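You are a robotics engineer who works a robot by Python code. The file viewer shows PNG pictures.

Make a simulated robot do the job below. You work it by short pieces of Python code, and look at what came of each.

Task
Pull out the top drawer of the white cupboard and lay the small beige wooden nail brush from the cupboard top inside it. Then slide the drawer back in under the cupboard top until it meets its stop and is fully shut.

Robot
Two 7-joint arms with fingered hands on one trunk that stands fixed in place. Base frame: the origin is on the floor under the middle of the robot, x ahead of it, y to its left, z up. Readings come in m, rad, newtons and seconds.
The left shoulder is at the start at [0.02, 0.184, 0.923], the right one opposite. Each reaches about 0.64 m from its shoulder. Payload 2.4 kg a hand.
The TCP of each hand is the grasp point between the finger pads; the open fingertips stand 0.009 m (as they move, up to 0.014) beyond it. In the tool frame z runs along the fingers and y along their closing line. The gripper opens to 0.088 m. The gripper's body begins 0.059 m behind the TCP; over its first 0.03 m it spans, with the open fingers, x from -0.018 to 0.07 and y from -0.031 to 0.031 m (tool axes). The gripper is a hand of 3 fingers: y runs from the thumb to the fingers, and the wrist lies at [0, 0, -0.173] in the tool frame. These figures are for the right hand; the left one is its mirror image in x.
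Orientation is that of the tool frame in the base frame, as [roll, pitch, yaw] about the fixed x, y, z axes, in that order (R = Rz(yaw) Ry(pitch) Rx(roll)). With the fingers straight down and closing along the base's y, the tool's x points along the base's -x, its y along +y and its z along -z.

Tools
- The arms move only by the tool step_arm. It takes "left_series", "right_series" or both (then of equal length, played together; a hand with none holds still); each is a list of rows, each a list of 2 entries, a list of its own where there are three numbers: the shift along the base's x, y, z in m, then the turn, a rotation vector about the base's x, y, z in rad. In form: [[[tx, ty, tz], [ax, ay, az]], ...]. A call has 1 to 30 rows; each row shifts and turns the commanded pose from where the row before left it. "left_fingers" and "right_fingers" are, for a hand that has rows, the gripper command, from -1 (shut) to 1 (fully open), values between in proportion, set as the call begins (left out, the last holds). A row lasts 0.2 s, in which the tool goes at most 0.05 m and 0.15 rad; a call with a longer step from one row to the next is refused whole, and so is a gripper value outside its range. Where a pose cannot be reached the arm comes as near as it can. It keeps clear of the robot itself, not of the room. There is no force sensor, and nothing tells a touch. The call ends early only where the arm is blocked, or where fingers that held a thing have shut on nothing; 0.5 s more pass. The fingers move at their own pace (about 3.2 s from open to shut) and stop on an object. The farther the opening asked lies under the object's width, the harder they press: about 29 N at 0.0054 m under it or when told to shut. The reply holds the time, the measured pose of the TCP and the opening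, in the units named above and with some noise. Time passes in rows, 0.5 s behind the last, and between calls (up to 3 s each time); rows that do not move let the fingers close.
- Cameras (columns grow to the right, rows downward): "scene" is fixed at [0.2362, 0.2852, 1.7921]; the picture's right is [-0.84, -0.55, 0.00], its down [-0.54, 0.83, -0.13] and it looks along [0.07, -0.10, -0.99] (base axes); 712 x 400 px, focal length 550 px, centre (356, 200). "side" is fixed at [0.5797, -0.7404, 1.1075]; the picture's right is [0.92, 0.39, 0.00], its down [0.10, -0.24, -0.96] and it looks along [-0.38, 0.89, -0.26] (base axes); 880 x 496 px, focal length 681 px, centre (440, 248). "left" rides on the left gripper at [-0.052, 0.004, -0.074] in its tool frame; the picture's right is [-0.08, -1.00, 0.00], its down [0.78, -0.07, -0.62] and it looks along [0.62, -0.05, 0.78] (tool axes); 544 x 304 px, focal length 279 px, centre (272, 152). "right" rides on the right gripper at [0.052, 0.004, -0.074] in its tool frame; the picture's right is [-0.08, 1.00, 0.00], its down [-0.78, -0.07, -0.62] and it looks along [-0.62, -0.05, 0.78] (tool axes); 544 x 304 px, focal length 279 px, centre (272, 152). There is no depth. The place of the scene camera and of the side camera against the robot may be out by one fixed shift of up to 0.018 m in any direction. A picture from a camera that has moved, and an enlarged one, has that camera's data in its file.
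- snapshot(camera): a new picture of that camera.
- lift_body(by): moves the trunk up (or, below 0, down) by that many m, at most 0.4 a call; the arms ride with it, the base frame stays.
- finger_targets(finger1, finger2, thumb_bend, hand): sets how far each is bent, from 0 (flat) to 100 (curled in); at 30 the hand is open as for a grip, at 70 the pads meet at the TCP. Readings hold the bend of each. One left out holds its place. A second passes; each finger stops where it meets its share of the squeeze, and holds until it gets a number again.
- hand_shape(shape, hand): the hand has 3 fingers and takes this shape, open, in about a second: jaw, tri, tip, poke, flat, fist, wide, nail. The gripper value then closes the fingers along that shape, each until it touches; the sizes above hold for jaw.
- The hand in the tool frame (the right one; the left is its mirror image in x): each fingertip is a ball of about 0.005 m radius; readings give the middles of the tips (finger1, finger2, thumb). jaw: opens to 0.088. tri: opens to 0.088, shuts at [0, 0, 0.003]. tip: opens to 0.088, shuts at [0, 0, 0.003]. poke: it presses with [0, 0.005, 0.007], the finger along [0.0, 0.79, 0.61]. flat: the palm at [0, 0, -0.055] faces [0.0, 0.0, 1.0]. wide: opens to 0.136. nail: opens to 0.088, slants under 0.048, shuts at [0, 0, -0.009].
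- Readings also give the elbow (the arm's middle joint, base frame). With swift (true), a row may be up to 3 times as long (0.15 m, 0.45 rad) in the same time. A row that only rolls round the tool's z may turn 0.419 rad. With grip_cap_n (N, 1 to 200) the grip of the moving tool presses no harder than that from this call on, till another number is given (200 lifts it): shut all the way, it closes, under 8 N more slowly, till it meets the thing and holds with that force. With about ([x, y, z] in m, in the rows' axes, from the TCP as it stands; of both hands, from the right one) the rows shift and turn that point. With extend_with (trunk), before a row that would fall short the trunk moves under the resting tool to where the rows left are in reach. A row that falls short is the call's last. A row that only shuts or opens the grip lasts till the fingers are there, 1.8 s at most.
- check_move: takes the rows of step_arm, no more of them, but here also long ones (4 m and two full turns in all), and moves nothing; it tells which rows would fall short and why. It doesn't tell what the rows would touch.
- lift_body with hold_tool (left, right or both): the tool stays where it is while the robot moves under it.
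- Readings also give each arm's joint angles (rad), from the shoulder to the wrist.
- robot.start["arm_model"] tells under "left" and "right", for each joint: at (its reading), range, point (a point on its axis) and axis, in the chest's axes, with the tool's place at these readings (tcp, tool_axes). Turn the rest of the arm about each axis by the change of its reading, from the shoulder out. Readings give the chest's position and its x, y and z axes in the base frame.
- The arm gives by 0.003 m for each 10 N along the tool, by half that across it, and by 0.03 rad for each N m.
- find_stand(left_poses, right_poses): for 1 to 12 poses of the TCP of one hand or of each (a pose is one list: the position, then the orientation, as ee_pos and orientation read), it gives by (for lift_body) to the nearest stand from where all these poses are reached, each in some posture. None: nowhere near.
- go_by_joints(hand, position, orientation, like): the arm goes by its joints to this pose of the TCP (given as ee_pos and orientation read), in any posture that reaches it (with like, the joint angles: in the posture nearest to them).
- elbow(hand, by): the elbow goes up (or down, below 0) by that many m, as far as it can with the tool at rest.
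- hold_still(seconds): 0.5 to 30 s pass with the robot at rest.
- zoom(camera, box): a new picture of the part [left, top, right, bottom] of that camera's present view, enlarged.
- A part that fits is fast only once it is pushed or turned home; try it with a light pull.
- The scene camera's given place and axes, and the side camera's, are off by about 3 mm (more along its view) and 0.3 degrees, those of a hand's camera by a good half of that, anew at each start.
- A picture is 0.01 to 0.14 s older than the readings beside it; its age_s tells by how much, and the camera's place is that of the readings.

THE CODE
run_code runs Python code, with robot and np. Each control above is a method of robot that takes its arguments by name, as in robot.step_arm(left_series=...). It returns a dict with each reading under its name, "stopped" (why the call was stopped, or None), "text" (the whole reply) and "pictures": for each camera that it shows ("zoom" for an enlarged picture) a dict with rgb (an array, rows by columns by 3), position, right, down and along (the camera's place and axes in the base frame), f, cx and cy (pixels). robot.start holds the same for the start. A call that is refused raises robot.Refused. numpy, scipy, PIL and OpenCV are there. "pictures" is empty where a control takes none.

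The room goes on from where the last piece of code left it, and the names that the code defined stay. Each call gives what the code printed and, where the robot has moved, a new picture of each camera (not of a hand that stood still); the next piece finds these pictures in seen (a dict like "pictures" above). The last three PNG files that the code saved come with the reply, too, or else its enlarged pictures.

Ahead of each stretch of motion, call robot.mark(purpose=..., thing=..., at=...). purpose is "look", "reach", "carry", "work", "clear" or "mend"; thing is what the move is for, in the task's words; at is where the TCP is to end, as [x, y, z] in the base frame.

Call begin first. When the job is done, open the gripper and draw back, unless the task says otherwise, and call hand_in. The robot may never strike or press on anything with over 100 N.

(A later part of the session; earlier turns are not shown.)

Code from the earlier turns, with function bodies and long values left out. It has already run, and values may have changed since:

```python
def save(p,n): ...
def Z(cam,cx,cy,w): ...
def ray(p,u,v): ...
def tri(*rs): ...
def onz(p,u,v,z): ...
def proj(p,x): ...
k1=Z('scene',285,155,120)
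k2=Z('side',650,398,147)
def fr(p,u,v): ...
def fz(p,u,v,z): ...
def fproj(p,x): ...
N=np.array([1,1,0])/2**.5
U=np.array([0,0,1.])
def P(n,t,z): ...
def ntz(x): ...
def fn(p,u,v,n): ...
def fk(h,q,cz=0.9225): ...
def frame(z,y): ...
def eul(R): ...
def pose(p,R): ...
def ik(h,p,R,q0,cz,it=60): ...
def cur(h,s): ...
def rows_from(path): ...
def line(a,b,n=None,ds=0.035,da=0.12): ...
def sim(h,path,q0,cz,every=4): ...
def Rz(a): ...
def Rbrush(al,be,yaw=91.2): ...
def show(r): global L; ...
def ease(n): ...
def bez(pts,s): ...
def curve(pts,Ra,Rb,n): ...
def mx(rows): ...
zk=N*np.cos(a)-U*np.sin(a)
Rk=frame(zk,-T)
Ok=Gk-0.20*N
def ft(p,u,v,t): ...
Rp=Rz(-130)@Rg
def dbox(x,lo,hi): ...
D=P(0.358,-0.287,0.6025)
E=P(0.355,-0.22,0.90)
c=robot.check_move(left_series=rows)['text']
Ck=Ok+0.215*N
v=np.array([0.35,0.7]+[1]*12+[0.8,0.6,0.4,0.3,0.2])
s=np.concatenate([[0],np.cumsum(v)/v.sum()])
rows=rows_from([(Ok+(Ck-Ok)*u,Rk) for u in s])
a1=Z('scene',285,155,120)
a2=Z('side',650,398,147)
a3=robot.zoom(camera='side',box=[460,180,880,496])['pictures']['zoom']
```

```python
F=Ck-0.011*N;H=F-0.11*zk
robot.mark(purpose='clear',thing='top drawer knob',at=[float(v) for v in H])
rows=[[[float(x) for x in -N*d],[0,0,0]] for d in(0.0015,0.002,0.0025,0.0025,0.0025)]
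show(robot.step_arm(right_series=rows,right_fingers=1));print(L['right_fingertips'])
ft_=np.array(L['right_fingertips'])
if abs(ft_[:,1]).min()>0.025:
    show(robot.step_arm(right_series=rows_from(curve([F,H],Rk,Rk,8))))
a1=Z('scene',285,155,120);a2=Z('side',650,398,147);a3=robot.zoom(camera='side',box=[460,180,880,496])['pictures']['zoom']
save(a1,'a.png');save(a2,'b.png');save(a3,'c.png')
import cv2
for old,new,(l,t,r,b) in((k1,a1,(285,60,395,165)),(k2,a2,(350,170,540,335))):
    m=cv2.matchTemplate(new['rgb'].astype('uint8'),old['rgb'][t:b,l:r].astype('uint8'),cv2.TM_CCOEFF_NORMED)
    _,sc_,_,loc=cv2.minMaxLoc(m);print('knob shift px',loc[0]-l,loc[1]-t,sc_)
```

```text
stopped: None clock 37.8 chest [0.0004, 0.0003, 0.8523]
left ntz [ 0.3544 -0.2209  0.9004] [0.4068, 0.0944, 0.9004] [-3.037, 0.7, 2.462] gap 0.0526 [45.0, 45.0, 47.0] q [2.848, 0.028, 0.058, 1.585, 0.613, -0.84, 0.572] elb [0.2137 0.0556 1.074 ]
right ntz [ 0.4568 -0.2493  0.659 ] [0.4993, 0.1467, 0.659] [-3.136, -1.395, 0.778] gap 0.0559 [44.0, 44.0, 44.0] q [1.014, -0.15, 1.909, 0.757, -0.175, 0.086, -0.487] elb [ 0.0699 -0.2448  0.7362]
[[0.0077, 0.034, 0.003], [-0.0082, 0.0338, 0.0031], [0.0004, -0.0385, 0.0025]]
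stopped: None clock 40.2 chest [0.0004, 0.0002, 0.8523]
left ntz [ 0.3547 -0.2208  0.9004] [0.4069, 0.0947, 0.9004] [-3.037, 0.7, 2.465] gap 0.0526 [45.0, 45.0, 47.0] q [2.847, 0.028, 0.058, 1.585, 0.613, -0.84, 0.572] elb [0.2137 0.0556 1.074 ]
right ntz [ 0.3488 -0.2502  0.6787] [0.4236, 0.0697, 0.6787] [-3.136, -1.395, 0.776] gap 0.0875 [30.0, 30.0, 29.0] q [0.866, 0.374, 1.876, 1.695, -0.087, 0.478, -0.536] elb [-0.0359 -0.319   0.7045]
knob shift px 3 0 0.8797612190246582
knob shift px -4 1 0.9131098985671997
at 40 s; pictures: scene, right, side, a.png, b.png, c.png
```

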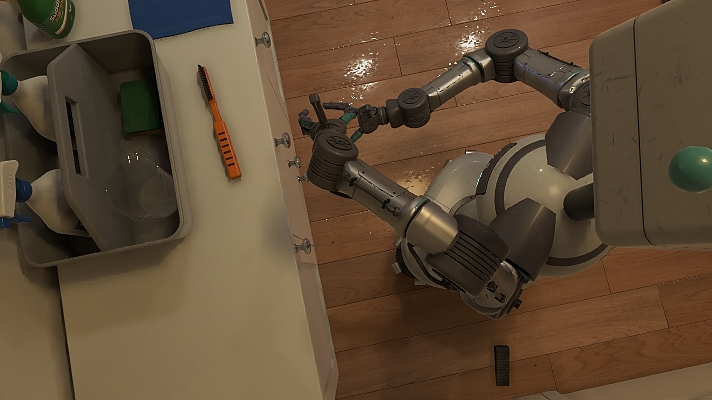

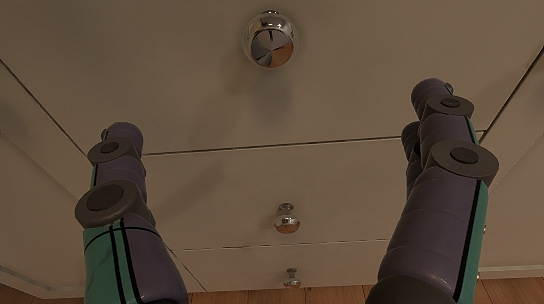

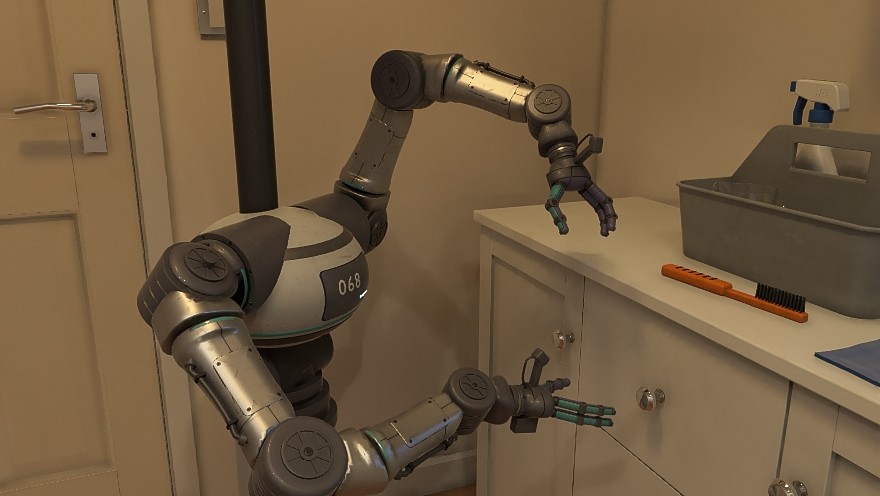

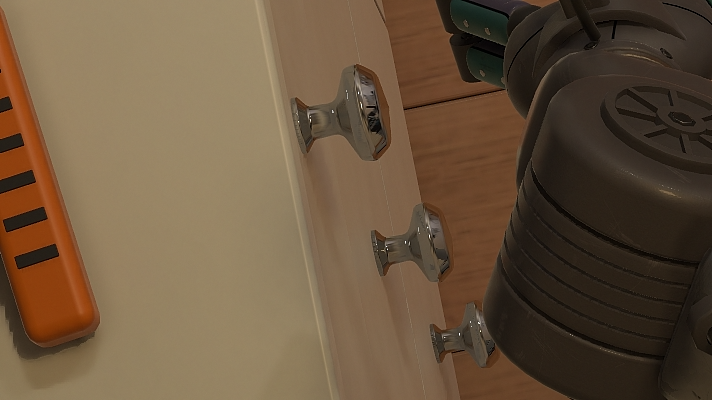

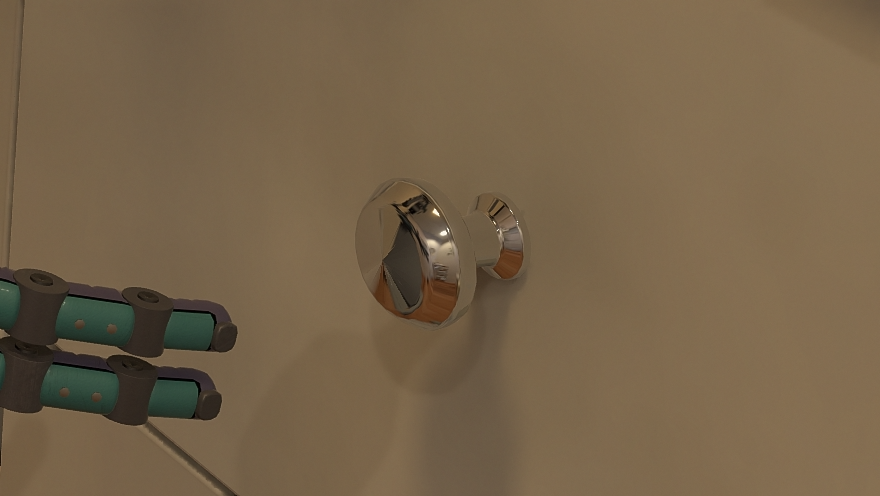

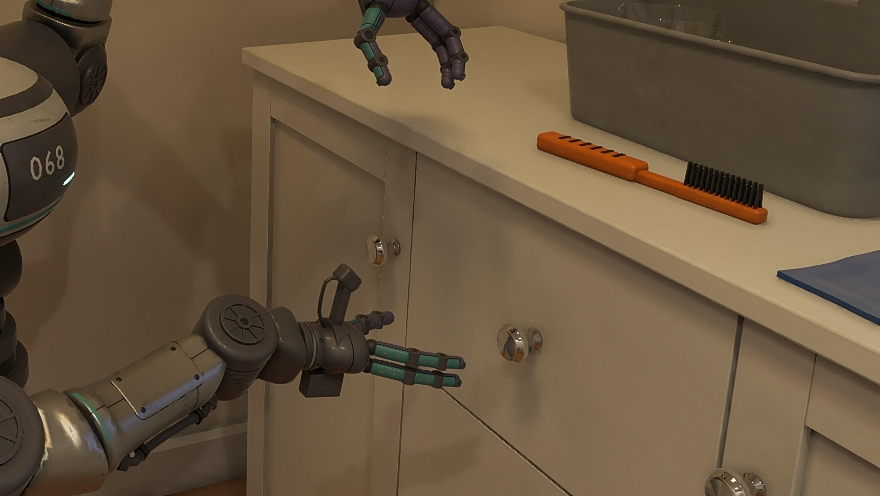

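```python
Q=H+(0.4665-H@N)*N
d=0.4665-H@N
v=np.array([0.010,0.022,0.028,0.024,0.015,0.009,0.005,0.003,0.001]);v*=d/v.sum()
rows=[[[float(x) for x in N*k],[0,0,0]] for k in v]
c=robot.check_move(right_series=rows)['text'];print(c)
def knobshift():
    a1=Z('scene',285,155,120);a2=Z('side',650,398,147)
    for old,new,(l,t,r,b) in((k1,a1,(285,60,395,165)),(k2,a2,(350,170,540,335))):
        m=cv2.matchTemplate(new['rgb'].astype('uint8'),old['rgb'][t:b,l:r].astype('uint8'),cv2.TM_CCOEFF_NORMED)
        _,sc_,_,loc=cv2.minMaxLoc(m);print('knob shift px',loc[0]-l,loc[1]-t,sc_)
    save(a1,'a.png');save(a2,'b.png')
if 'every row' in c:
    robot.mark(purpose='mend',thing='top drawer',at=[float(x) for x in Q])
    show(robot.step_arm(right_series=rows));print(L['right_fingertips'])
    knobshift()
```

```text
every row is in reach
right fingertips at the last pose, as now bent (base frame): [[0.544, 0.12, 0.687], [0.542, 0.118, 0.671], [0.473, 0.19, 0.679]]
stopped: None clock 42.4 chest [0.0, 0.0001, 0.8523]
left ntz [ 0.3544 -0.2206  0.9005] [0.4066, 0.0946, 0.9005] [-3.036, 0.699, 2.462] gap 0.0526 [45.0, 45.0, 47.0] q [2.847, 0.028, 0.058, 1.585, 0.613, -0.84, 0.572] elb [0.2137 0.0556 1.074 ]
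right ntz [ 0.4643 -0.2509  0.6796] [0.5057, 0.1509, 0.6796] [-3.141, -1.396, 0.777] gap 0.0875 [29.0, 30.0, 30.0] q [1.082, -0.157, 1.857, 0.756, -0.063, 0.113, -0.511] elb [ 0.0774 -0.248   0.7488]
[[0.0076, 0.0496, 0.0035], [-0.0085, 0.0483, 0.0029], [-0.0003, -0.0512, 0.002]]
knob shift px 0 0 0.7866690158843994
knob shift px 181 -62 0.29255226254463196
at 42 s; pictures: scene, right, side, a.png, b.png
```

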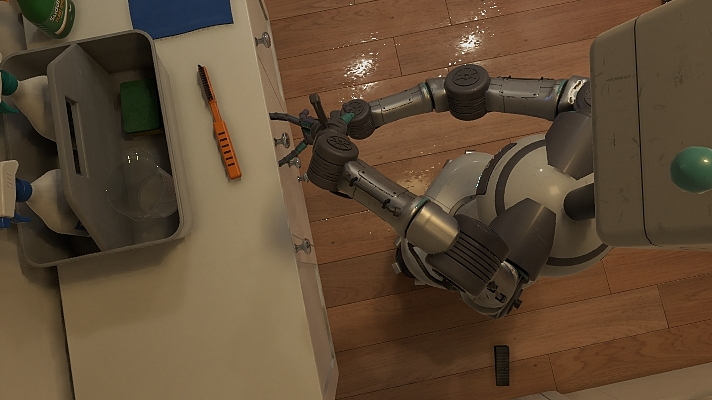

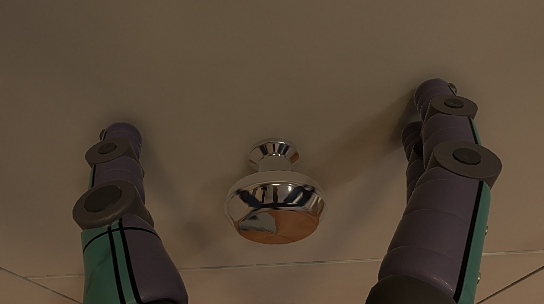

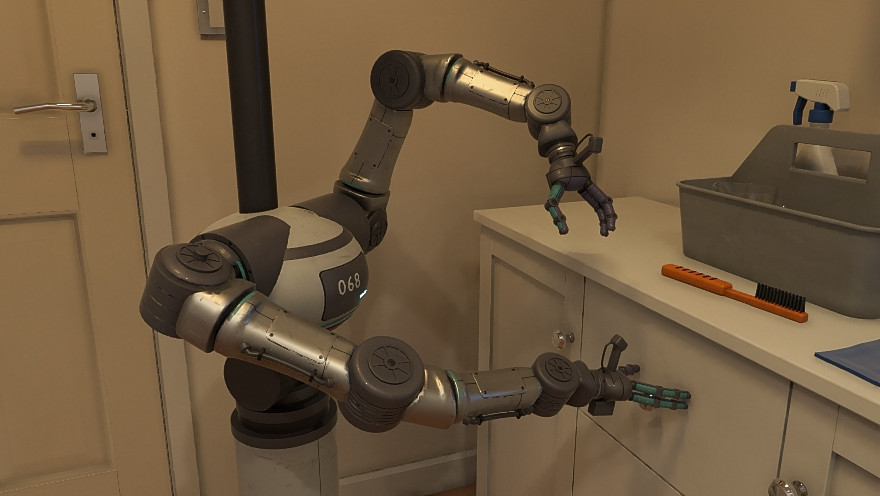

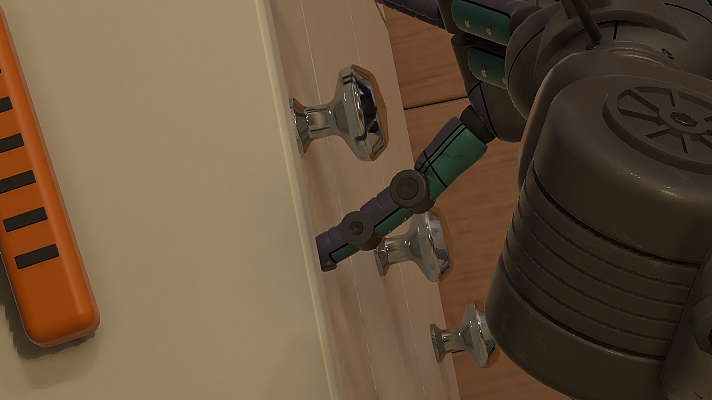

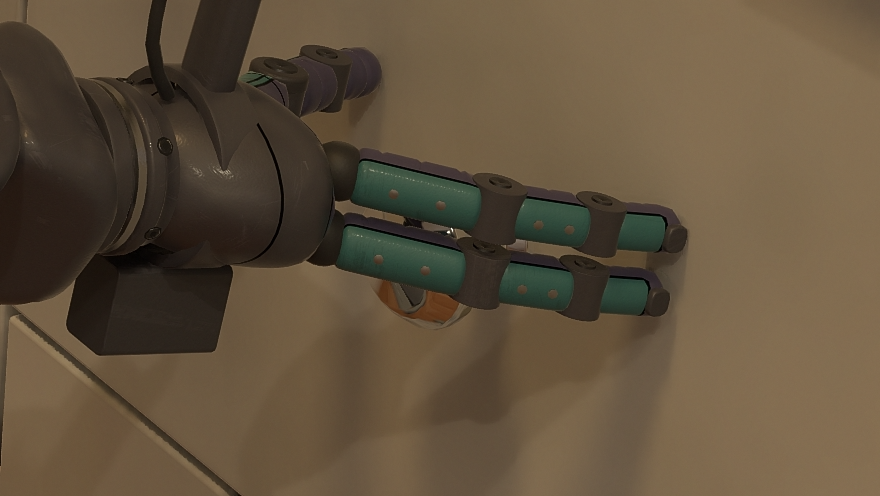

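```python
v=[0.004,0.012,0.022,0.028,0.028,0.024,0.015,0.007]
robot.mark(purpose='clear',thing='top drawer',at=[float(x) for x in Q-N*sum(v)])
show(robot.step_arm(right_series=[[[float(x) for x in -N*k],[0,0,0]] for k in v]))
knobshift()
```

```text
stopped: None clock 44.5 chest [0.0004, 0.0002, 0.8522]
left ntz [ 0.3548 -0.2208  0.9003] [0.407, 0.0947, 0.9003] [-3.036, 0.699, 2.464] gap 0.0526 [45.0, 45.0, 47.0] q [2.848, 0.028, 0.058, 1.583, 0.613, -0.841, 0.572] elb [0.2137 0.0556 1.074 ]
right ntz [ 0.3256 -0.251   0.679 ] [0.4077, 0.0528, 0.679] [-3.135, -1.396, 0.776] gap 0.0878 [30.0, 30.0, 27.0] q [0.827, 0.461, 1.881, 1.819, -0.106, 0.51, -0.524] elb [-0.054  -0.327   0.7071]
knob shift px 0 0 0.952795684337616
knob shift px 0 0 0.9545640349388123
at 44 s; pictures: scene, right, side, a.png, b.png
```

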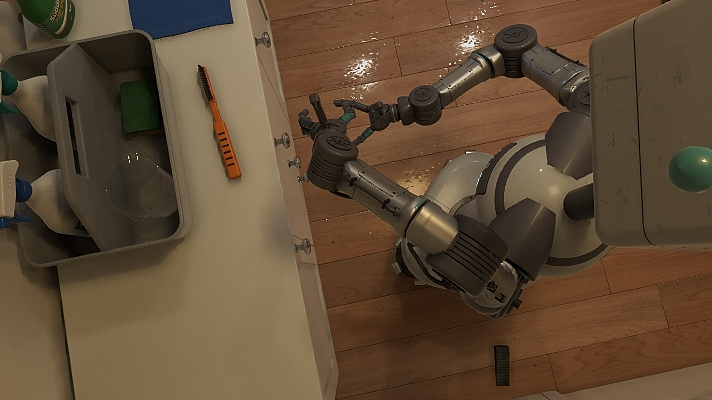

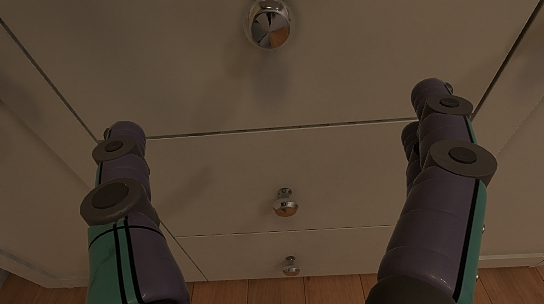

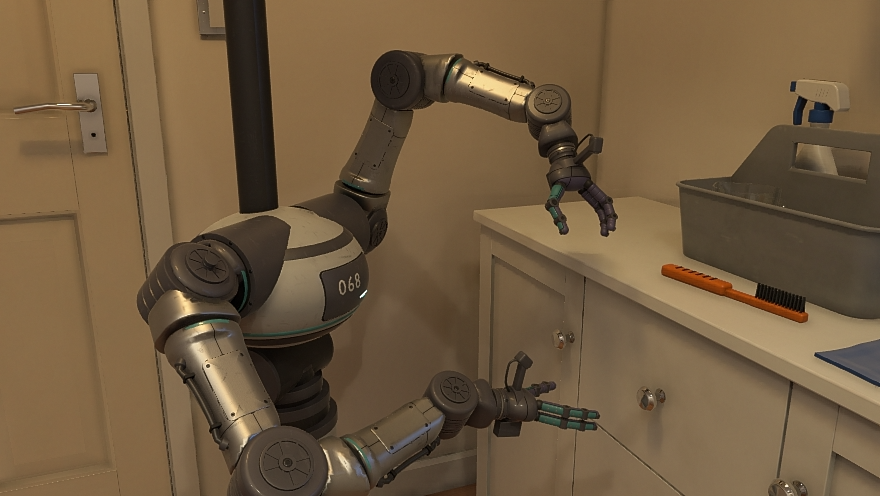

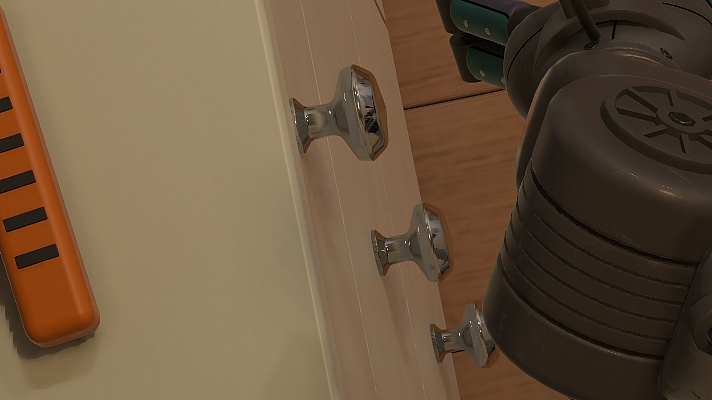

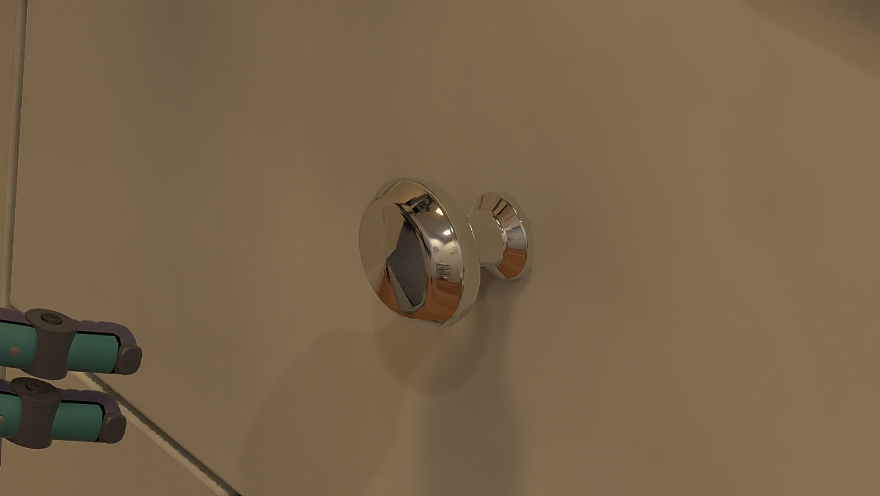

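Request:
hand_in()

```text
Handed in.
```

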